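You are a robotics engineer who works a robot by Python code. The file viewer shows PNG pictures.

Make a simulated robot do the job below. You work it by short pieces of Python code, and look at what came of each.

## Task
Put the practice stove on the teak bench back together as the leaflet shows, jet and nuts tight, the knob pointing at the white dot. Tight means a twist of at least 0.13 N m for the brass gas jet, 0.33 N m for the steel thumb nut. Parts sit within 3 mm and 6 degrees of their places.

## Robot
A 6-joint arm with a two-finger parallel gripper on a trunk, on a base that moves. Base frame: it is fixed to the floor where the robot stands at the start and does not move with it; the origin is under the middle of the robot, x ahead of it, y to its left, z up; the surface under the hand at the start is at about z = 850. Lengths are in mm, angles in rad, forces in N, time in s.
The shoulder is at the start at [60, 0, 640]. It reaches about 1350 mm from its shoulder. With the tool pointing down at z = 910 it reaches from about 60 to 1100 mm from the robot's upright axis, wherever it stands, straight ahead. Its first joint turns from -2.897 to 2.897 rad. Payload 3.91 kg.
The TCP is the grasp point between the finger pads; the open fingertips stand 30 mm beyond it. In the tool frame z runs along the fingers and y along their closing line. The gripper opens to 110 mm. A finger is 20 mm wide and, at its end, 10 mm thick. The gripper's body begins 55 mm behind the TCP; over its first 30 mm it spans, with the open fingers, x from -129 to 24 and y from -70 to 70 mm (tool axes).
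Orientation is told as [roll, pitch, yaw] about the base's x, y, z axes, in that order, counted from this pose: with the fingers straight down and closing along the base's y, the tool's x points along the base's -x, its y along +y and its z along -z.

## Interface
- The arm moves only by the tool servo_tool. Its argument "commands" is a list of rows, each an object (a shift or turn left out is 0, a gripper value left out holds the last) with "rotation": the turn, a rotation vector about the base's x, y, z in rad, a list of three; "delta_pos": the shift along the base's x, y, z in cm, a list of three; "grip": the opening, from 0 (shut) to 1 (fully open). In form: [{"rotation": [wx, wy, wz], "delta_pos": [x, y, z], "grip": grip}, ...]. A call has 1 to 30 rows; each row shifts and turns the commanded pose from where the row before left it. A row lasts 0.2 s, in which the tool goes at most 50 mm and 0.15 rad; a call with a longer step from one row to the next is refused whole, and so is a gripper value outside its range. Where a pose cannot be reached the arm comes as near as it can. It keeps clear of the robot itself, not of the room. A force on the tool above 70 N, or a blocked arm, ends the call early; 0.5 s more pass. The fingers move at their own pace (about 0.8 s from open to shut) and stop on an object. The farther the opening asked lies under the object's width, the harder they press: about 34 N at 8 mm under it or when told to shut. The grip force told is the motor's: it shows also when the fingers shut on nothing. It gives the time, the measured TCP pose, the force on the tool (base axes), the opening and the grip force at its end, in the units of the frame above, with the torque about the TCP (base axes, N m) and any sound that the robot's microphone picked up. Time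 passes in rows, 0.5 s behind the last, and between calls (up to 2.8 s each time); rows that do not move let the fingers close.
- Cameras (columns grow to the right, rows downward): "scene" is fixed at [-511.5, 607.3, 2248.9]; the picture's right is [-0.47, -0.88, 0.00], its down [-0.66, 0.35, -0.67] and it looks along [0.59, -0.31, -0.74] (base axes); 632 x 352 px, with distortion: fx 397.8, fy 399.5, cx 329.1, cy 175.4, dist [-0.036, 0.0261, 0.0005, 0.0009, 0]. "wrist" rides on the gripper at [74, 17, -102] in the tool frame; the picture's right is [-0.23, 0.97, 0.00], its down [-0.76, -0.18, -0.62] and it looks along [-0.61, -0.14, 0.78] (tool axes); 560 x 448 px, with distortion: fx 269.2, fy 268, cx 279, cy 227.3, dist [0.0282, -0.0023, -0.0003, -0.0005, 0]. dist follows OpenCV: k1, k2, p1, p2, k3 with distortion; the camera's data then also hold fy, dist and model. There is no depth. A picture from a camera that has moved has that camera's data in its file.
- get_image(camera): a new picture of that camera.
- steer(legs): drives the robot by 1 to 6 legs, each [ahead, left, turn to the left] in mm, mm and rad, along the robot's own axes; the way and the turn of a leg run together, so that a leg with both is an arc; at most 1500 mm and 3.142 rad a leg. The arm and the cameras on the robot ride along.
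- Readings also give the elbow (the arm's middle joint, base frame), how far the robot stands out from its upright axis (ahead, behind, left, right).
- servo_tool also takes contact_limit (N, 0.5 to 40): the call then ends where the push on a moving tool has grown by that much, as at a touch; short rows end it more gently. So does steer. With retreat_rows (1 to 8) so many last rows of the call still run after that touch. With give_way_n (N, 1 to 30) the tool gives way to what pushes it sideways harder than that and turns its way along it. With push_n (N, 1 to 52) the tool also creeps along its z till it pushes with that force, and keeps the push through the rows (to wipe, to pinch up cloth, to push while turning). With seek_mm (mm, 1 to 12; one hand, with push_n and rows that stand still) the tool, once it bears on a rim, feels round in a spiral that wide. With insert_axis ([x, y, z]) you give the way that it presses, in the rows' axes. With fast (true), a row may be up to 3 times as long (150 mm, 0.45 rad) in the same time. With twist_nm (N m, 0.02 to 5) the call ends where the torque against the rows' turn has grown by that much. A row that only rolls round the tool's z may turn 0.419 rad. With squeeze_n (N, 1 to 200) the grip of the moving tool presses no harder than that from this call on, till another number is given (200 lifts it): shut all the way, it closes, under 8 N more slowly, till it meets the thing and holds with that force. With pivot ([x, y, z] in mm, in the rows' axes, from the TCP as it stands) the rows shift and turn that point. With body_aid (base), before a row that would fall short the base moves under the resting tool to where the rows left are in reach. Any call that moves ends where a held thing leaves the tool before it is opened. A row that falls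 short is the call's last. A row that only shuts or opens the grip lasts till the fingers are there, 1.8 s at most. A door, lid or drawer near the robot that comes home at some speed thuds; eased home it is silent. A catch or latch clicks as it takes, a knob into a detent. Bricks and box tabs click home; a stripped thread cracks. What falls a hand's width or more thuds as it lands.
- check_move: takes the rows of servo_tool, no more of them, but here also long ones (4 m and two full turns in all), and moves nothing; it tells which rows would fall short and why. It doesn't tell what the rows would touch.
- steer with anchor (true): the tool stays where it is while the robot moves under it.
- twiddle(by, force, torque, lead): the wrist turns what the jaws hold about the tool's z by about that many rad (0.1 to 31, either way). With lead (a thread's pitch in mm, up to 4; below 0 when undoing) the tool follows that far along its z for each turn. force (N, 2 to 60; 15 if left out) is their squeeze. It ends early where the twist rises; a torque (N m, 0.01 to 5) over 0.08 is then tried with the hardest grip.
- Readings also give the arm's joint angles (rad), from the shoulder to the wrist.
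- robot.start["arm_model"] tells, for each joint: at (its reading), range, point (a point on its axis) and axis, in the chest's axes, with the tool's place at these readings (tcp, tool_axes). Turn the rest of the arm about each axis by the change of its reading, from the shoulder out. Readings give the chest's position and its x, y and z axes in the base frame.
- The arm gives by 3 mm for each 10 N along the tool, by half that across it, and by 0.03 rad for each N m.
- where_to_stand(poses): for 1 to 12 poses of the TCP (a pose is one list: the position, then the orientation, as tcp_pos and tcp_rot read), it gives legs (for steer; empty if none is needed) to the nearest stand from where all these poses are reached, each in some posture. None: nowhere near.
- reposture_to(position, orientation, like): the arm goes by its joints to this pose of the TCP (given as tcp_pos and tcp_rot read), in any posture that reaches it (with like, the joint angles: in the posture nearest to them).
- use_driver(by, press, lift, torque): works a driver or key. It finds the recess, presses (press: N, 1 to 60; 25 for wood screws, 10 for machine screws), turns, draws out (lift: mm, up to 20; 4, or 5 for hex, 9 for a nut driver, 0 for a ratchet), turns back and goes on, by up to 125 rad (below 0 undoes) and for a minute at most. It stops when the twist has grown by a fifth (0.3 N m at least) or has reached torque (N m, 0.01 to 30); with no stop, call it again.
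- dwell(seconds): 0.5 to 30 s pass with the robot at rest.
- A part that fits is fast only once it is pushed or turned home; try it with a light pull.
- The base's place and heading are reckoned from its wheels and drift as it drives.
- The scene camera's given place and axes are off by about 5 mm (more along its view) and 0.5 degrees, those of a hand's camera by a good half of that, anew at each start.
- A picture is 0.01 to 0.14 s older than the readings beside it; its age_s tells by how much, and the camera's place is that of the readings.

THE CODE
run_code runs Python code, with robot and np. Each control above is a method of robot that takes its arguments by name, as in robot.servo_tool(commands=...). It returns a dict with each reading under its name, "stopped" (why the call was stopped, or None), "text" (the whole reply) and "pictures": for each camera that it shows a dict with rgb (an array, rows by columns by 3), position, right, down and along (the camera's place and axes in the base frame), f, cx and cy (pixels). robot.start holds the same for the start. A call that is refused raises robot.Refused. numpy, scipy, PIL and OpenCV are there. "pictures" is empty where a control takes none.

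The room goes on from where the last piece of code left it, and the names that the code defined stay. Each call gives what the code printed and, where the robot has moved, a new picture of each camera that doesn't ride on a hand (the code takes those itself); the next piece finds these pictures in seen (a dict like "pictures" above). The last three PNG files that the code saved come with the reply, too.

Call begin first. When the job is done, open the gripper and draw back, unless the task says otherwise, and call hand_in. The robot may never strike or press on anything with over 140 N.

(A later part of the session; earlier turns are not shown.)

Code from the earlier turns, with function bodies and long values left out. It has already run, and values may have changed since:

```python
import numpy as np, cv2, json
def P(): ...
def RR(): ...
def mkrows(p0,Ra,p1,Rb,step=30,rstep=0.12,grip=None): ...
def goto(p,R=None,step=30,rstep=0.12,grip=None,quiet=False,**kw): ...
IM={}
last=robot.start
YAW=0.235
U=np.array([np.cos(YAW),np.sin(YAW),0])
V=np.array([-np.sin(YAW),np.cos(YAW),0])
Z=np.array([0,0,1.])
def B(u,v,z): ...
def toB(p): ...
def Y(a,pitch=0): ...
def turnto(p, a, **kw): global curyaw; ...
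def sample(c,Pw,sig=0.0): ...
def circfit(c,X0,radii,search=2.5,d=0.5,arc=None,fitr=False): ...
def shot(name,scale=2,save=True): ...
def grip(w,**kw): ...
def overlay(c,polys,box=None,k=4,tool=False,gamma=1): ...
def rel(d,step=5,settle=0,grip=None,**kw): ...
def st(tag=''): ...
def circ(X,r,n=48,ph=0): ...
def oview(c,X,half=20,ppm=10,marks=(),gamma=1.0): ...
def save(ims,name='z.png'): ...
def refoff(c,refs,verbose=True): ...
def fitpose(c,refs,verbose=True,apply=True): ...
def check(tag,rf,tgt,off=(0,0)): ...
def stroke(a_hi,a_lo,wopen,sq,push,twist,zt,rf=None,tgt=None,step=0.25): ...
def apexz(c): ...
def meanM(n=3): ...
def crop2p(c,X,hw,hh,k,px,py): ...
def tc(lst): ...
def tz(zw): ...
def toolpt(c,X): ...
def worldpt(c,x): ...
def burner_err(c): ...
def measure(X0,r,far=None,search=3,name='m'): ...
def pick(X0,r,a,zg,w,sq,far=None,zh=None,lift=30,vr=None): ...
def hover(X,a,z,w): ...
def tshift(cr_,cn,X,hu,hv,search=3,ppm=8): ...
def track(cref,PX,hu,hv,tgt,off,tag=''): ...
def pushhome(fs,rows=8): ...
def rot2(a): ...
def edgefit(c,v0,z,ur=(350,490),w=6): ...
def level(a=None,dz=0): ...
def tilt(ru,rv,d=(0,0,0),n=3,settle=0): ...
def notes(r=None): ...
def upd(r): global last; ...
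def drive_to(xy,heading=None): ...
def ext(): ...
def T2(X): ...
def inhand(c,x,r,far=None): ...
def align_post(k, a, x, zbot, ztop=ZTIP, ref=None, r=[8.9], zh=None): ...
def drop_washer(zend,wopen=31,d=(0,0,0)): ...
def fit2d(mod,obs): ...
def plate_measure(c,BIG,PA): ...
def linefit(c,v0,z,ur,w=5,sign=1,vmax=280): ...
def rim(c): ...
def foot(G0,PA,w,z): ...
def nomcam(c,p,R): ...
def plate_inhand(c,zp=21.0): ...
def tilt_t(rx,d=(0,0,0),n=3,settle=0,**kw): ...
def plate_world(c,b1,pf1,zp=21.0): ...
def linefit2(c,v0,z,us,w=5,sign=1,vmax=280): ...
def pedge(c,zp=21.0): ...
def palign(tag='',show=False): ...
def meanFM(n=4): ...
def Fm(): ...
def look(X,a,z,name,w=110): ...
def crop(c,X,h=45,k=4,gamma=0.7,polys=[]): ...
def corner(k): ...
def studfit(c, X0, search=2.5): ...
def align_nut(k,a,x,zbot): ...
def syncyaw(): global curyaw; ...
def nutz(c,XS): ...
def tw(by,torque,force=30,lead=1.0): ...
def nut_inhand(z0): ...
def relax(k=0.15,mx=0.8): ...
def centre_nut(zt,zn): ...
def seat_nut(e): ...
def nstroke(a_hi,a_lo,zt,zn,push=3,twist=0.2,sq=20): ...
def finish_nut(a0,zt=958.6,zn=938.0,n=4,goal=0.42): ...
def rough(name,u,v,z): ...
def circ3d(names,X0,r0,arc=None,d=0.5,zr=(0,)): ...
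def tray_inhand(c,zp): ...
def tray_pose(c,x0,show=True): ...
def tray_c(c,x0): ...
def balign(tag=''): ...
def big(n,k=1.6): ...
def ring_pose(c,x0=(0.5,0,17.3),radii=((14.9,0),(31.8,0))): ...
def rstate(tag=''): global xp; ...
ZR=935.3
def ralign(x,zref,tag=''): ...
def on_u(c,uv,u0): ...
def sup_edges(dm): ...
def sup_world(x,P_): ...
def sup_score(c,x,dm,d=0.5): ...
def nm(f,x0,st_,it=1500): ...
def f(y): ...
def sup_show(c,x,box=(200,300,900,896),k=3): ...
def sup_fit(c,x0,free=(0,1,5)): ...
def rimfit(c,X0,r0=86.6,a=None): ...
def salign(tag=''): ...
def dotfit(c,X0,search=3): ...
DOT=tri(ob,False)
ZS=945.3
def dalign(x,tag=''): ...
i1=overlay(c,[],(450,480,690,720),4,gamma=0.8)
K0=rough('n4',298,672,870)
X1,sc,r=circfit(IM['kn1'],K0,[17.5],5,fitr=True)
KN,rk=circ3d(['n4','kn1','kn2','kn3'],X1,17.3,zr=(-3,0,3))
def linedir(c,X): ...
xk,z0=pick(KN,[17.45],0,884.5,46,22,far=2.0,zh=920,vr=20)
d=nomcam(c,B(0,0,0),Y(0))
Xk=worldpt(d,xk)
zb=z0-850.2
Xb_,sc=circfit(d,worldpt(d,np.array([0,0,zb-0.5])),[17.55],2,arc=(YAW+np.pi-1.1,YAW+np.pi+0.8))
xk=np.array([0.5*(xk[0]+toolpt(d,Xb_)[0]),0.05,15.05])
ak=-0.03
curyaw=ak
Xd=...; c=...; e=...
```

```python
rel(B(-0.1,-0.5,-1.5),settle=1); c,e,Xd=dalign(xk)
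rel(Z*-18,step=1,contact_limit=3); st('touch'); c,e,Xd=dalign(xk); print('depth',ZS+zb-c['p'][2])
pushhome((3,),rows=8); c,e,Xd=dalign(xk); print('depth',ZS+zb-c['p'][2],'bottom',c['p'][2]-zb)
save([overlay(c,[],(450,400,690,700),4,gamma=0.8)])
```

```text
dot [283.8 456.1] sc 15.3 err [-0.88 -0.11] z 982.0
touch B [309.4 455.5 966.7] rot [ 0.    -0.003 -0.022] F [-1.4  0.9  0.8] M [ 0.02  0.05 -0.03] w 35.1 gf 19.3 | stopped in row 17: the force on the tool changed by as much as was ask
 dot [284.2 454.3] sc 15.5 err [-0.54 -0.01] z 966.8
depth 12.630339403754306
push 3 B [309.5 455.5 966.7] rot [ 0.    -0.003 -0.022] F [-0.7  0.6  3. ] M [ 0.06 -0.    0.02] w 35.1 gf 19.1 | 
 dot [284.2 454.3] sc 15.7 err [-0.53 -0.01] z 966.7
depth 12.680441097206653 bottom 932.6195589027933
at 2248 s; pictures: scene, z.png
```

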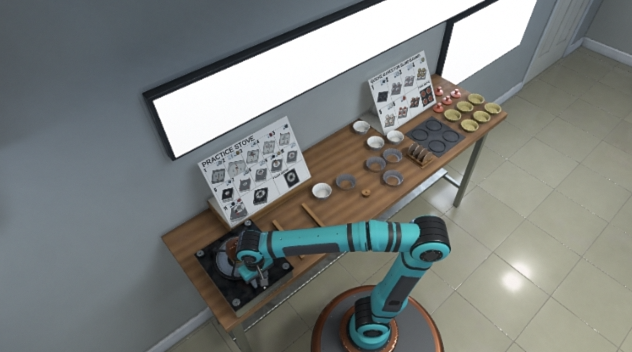

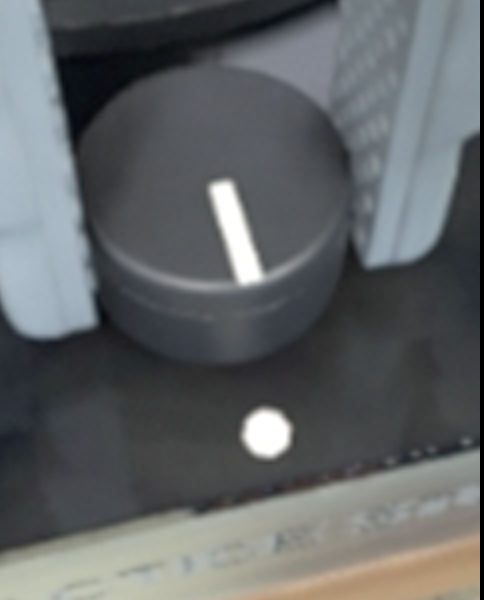

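```python
grip(0,squeeze_n=200)
ok=pushhome((6,10,14,18)); print(ok)
c,e,Xd=dalign(xk); X,sc=circfit(c,worldpt(c,xk),[17.45],2,arc=(YAW-2,YAW+2)); print('depth',ZS+zb-c['p'][2],'bottom',c['p'][2]-zb,toolpt(c,X).round(2))
save([overlay(c,[],(450,400,690,700),4,gamma=0.8)])
```

```text
push 6 B [309.4 455.4 966.7] rot [ 0.002 -0.002 -0.022] F [-0.7  2.   5.3] M [ 0.06  0.03 -0.02] w 35.0 gf 33.1 | 
   NOTE: ['heard: snap']
push 10 B [309.5 455.5 966.7] rot [ 0.    -0.002 -0.022] F [-1.5  2.8 10.1] M [ 0.01  0.06 -0.02] w 35.0 gf 32.5 |  heard: snap
True
 dot [284.2 454.3] sc 15.8 err [-0.56  0.06] z 966.8
depth 12.63686529991162 bottom 932.6631347000883 [-0.84  0.02 15.05]
at 2252 s; pictures: scene, z.png
```

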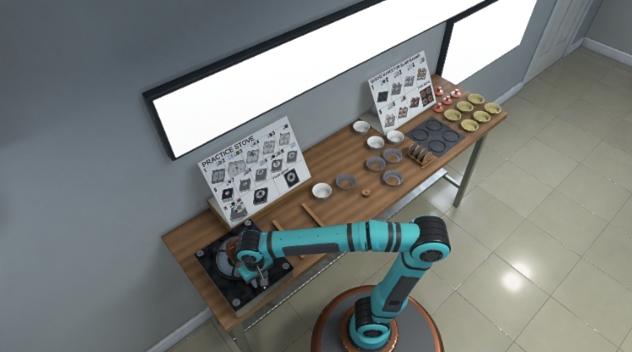

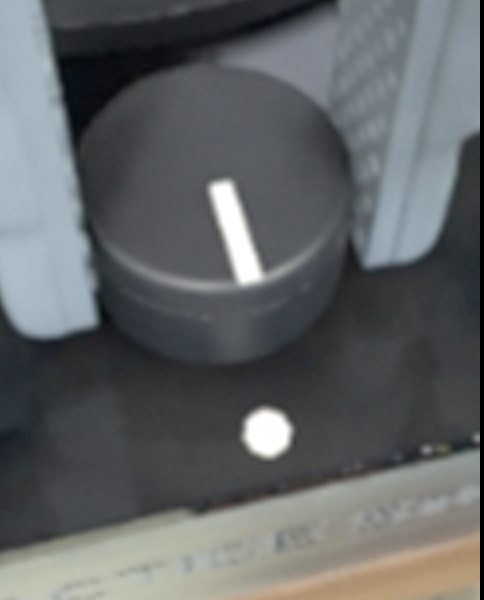

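```python
for i in range(8):
    rel(Z*0.8,settle=2); F=Fm(); print(F.round(1),P()[2])
    if F[2]<-2.0: break
rel(Z*-0.8,settle=1)
grip(48); st('open'); rel(Z*35,step=7); rel(Z*15,step=15,grip=110); rel([0,0,0]); c=shot('fin0',2)
X,sc=circfit(c,B(309.2,456,952),[17.45],3,arc=(YAW-2,YAW+2)); Xd,scd=dotfit(c,DOT); dd=toB(Xd-X); print(toB(X),sc,'line',linedir(c,X+Z*0.5),'dot dir',np.arctan2(-dd[1],-dd[0]))
```

```text
[-1.5  2.2  8.8] 966.9
[-1.8  1.9  8.6] 966.9
[-2.   1.5  5.8] 966.9
[-2.5  2.1  4.2] 966.6
[-2.1  2.   4.1] 966.9
[-4.7  3.   0.7] 966.9
[-4.7  3.4  0.8] 966.9
[-5.6  3.5 -2.2] 966.9
open B [307.9 457.  966.8] rot [ 0.    0.   -0.02] F [-0.   0.3  0.1] M [-0.05  0.01 -0.01] w 48.1 gf 0.1 | 
[308.34318166 456.33379585 952.        ] 6.278275755584426 line (np.float64(0.01406370786045889), np.float64(0.009638571110145133), array([-9.55536306, -0.0921029 ])) dot dir 0.023183962016005453
at 2263 s; pictures: scene, fin0.png
```

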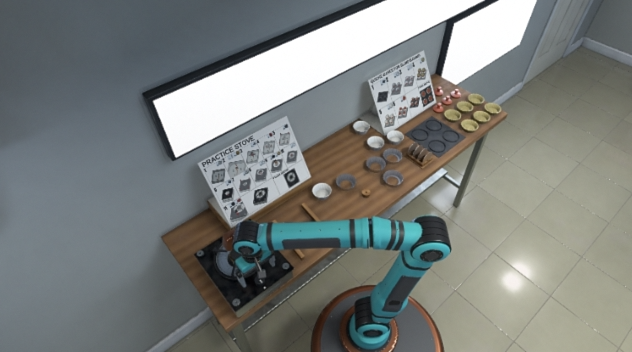

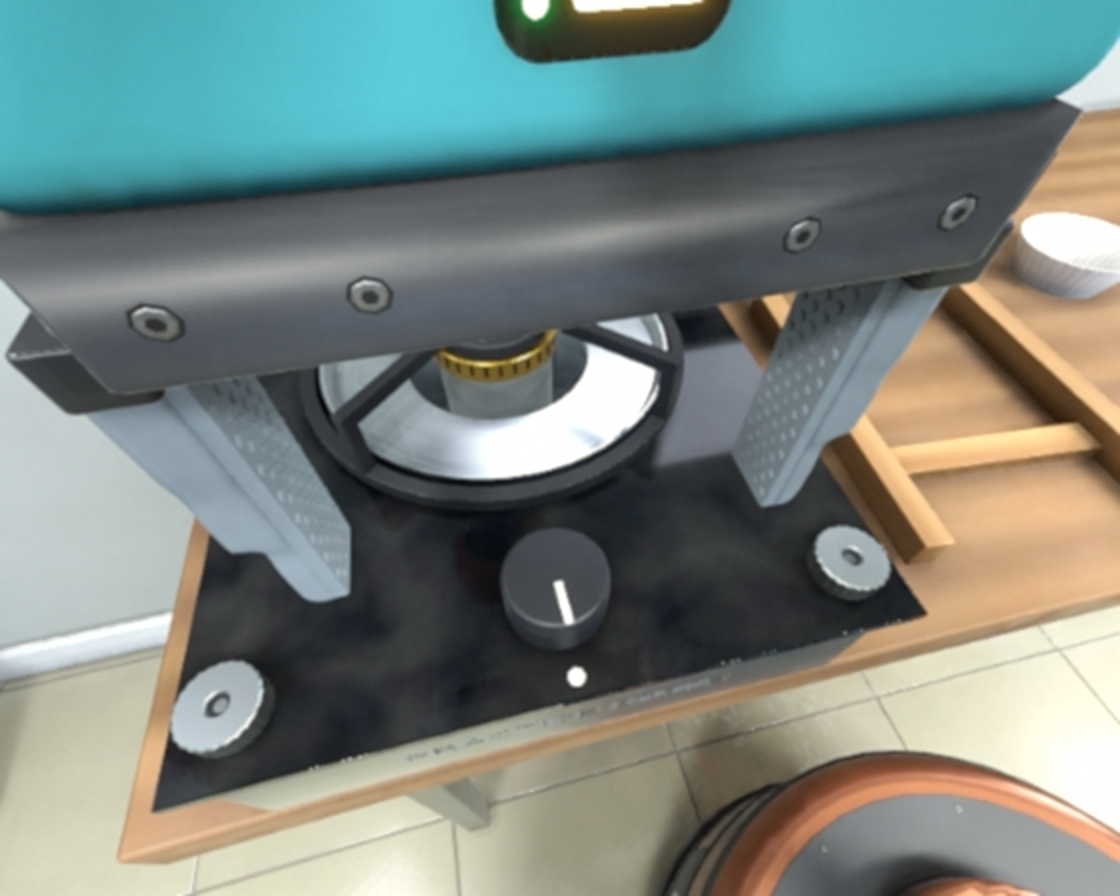

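```python
goto(B(380,454,1130),Y(0),quiet=True); curyaw=0; rel([0,0,0]); c=shot('fin1',2)
Xc,sc=circfit(c,B(447.3,454.2,956),[28.5],3,arc=(YAW-2,YAW+2)); Xr,r,n,sd=rimfit(c,B(447.5,453,ZR)); xs1,sc=sup_fit(c,[447.5,453,926,0,0,0.77]); print('cap',toB(Xc).round(1),'tray',toB(Xr).round(1),round(r,1),'support',xs1.round(3))
tgt=B(195,470,1010); Rl=Y(0,-0.55)
rows=mkrows(P(),RR(),tgt,Rl,30,0.1,None); ck=robot.check_move(commands=rows); print(ck['text'][:300])
```

```text
cap [449.  454.6 956. ] tray [448.2 452.5 935.3] 86.4 support [4.47698e+02 4.52909e+02 9.26000e+02 0.00000e+00 0.00000e+00 7.68000e-01]
every row is in reach
at 2265 s; pictures: scene, fin1.png
```

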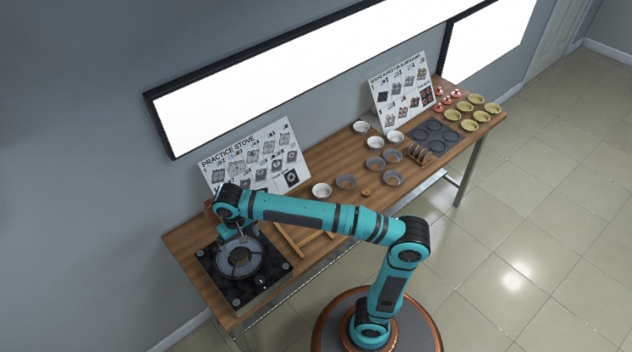

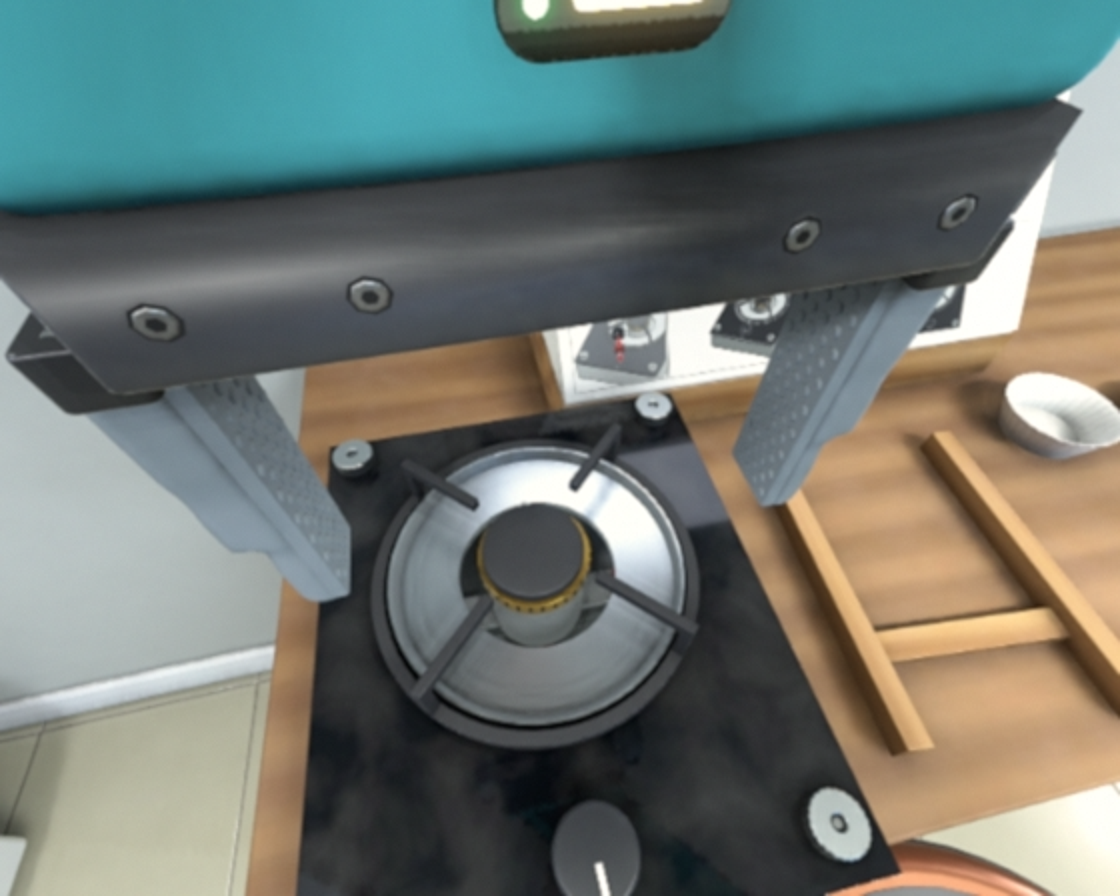

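```python
goto(B(195,470,1080),Y(0,-0.55),quiet=True); goto(B(195,470,965),Y(0,-0.55),step=15,quiet=True,contact_limit=5); rel([0,0,0]); st(); c=shot('fin2',2)
save([overlay(c,[],(150,330,970,760),4,gamma=0.6)])
```

```text
B [196.1 471.3 966.9] rot [-0.008 -0.547  0.006] F [-0.6 -0.5 -0.9] M [-0.02  0.   -0.06] w 109.9 gf 0.0 |
at 2273 s; pictures: scene, fin2.png, z.png
```

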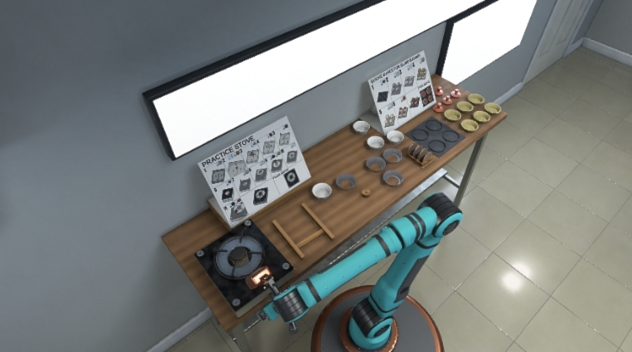

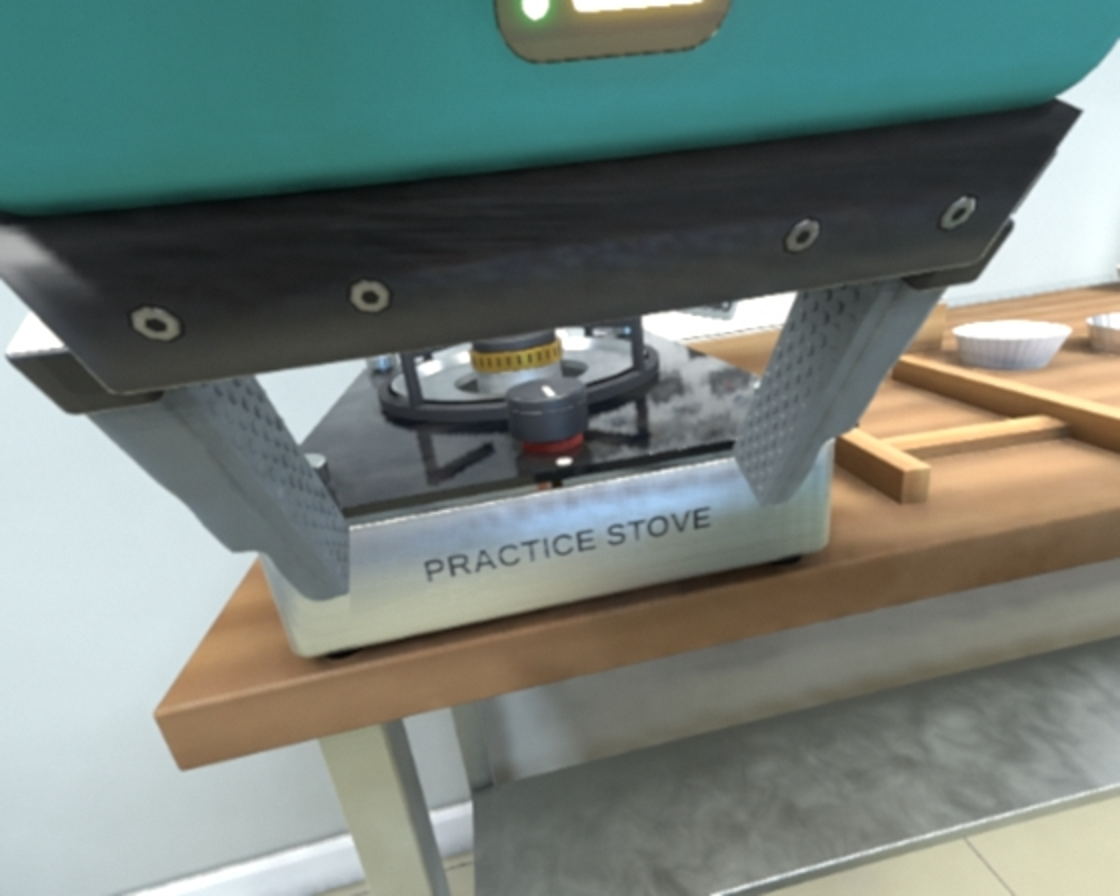

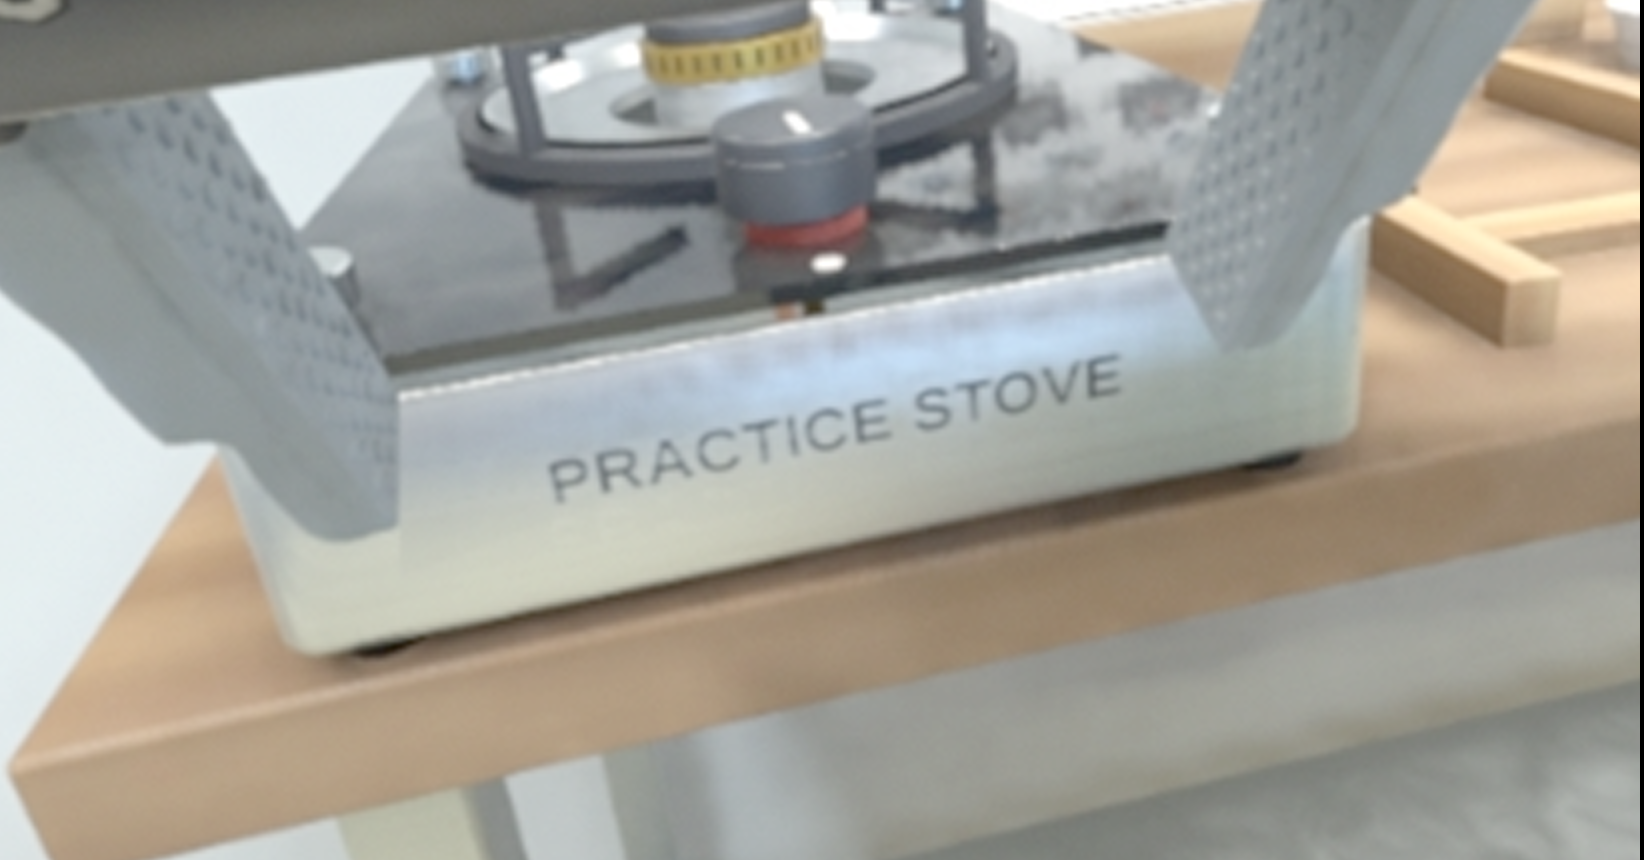

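```python
goto(B(195,470,1090),Y(0,-0.55),step=25,quiet=True); goto(B(250,330,1180),Y(0),quiet=True,grip=1.0); rel([0,0,0],settle=2); st()
s0=robot.start['pictures']['scene']['rgb']; s1=robot.get_image(camera='scene')['pictures']['scene']['rgb']
f=lambda i: cv2.resize(np.ascontiguousarray(i[40:330,150:520]),None,fx=2.6,fy=2.6,interpolation=cv2.INTER_CUBIC)
save([f(s0),f(s1)])
```

```text
B [ 249.5  331.6 1179.7] rot [-0.002  0.     0.   ] F [0.5 0.3 0.3] M [-0.   -0.05  0.02] w 109.9 gf 0.1 |
at 2277 s; pictures: scene, z.png
```

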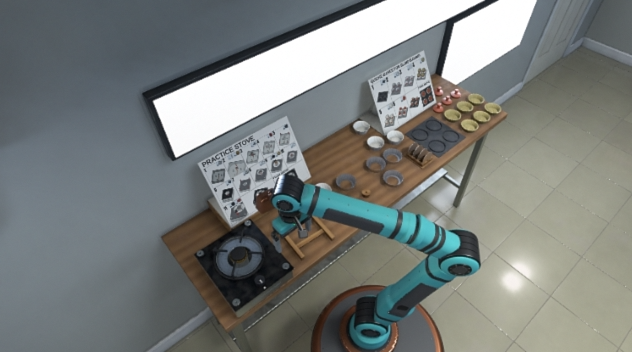

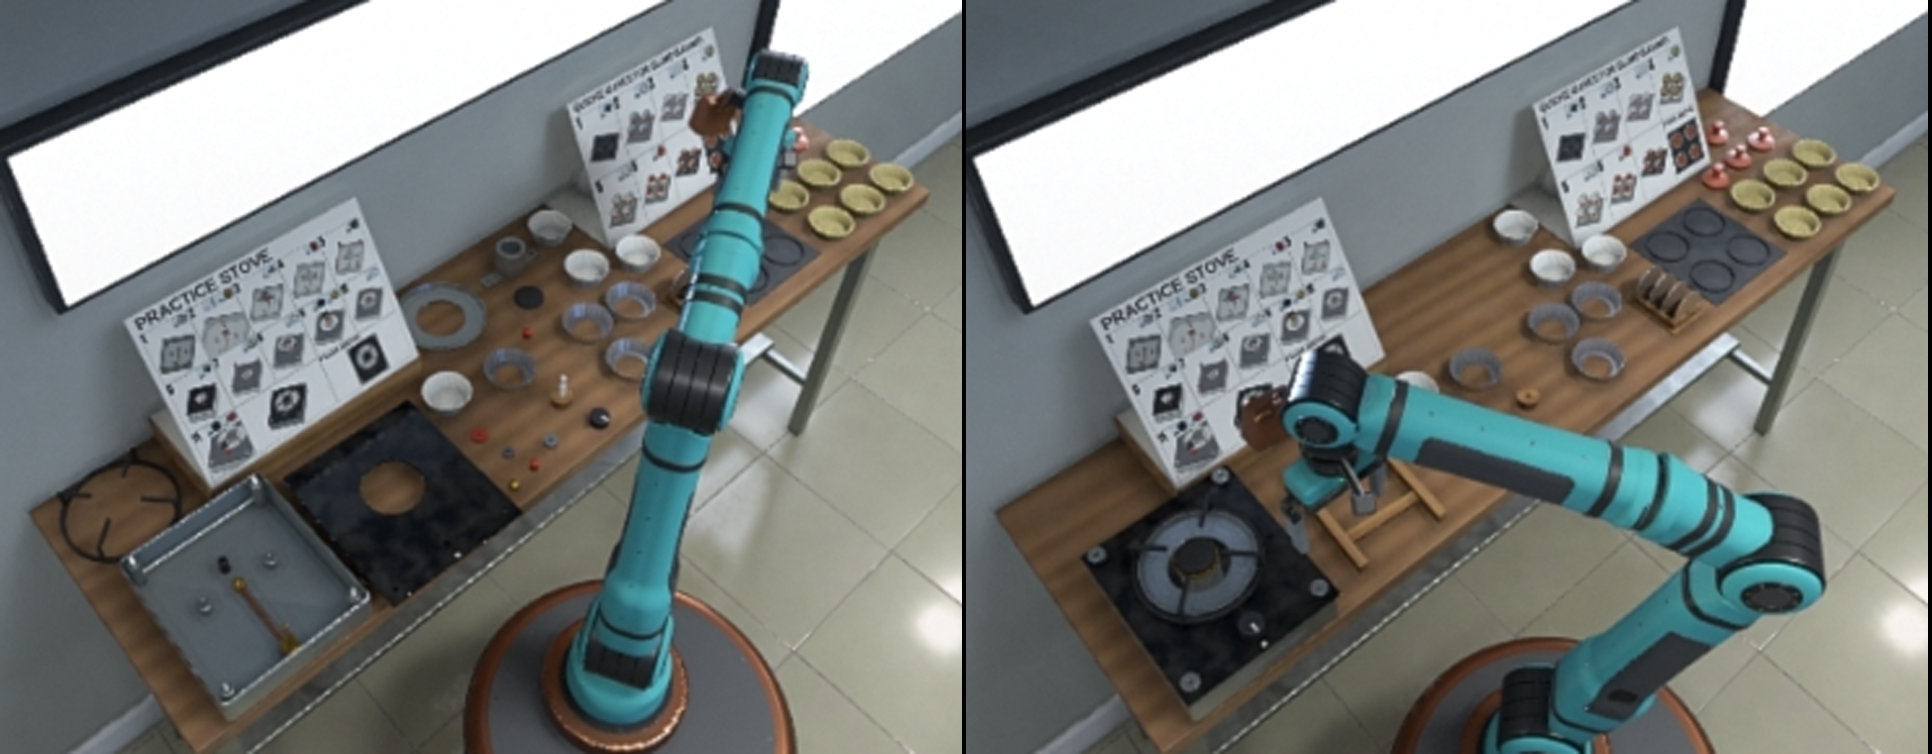

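Request:
hand_in()

```text
Handed in.
```

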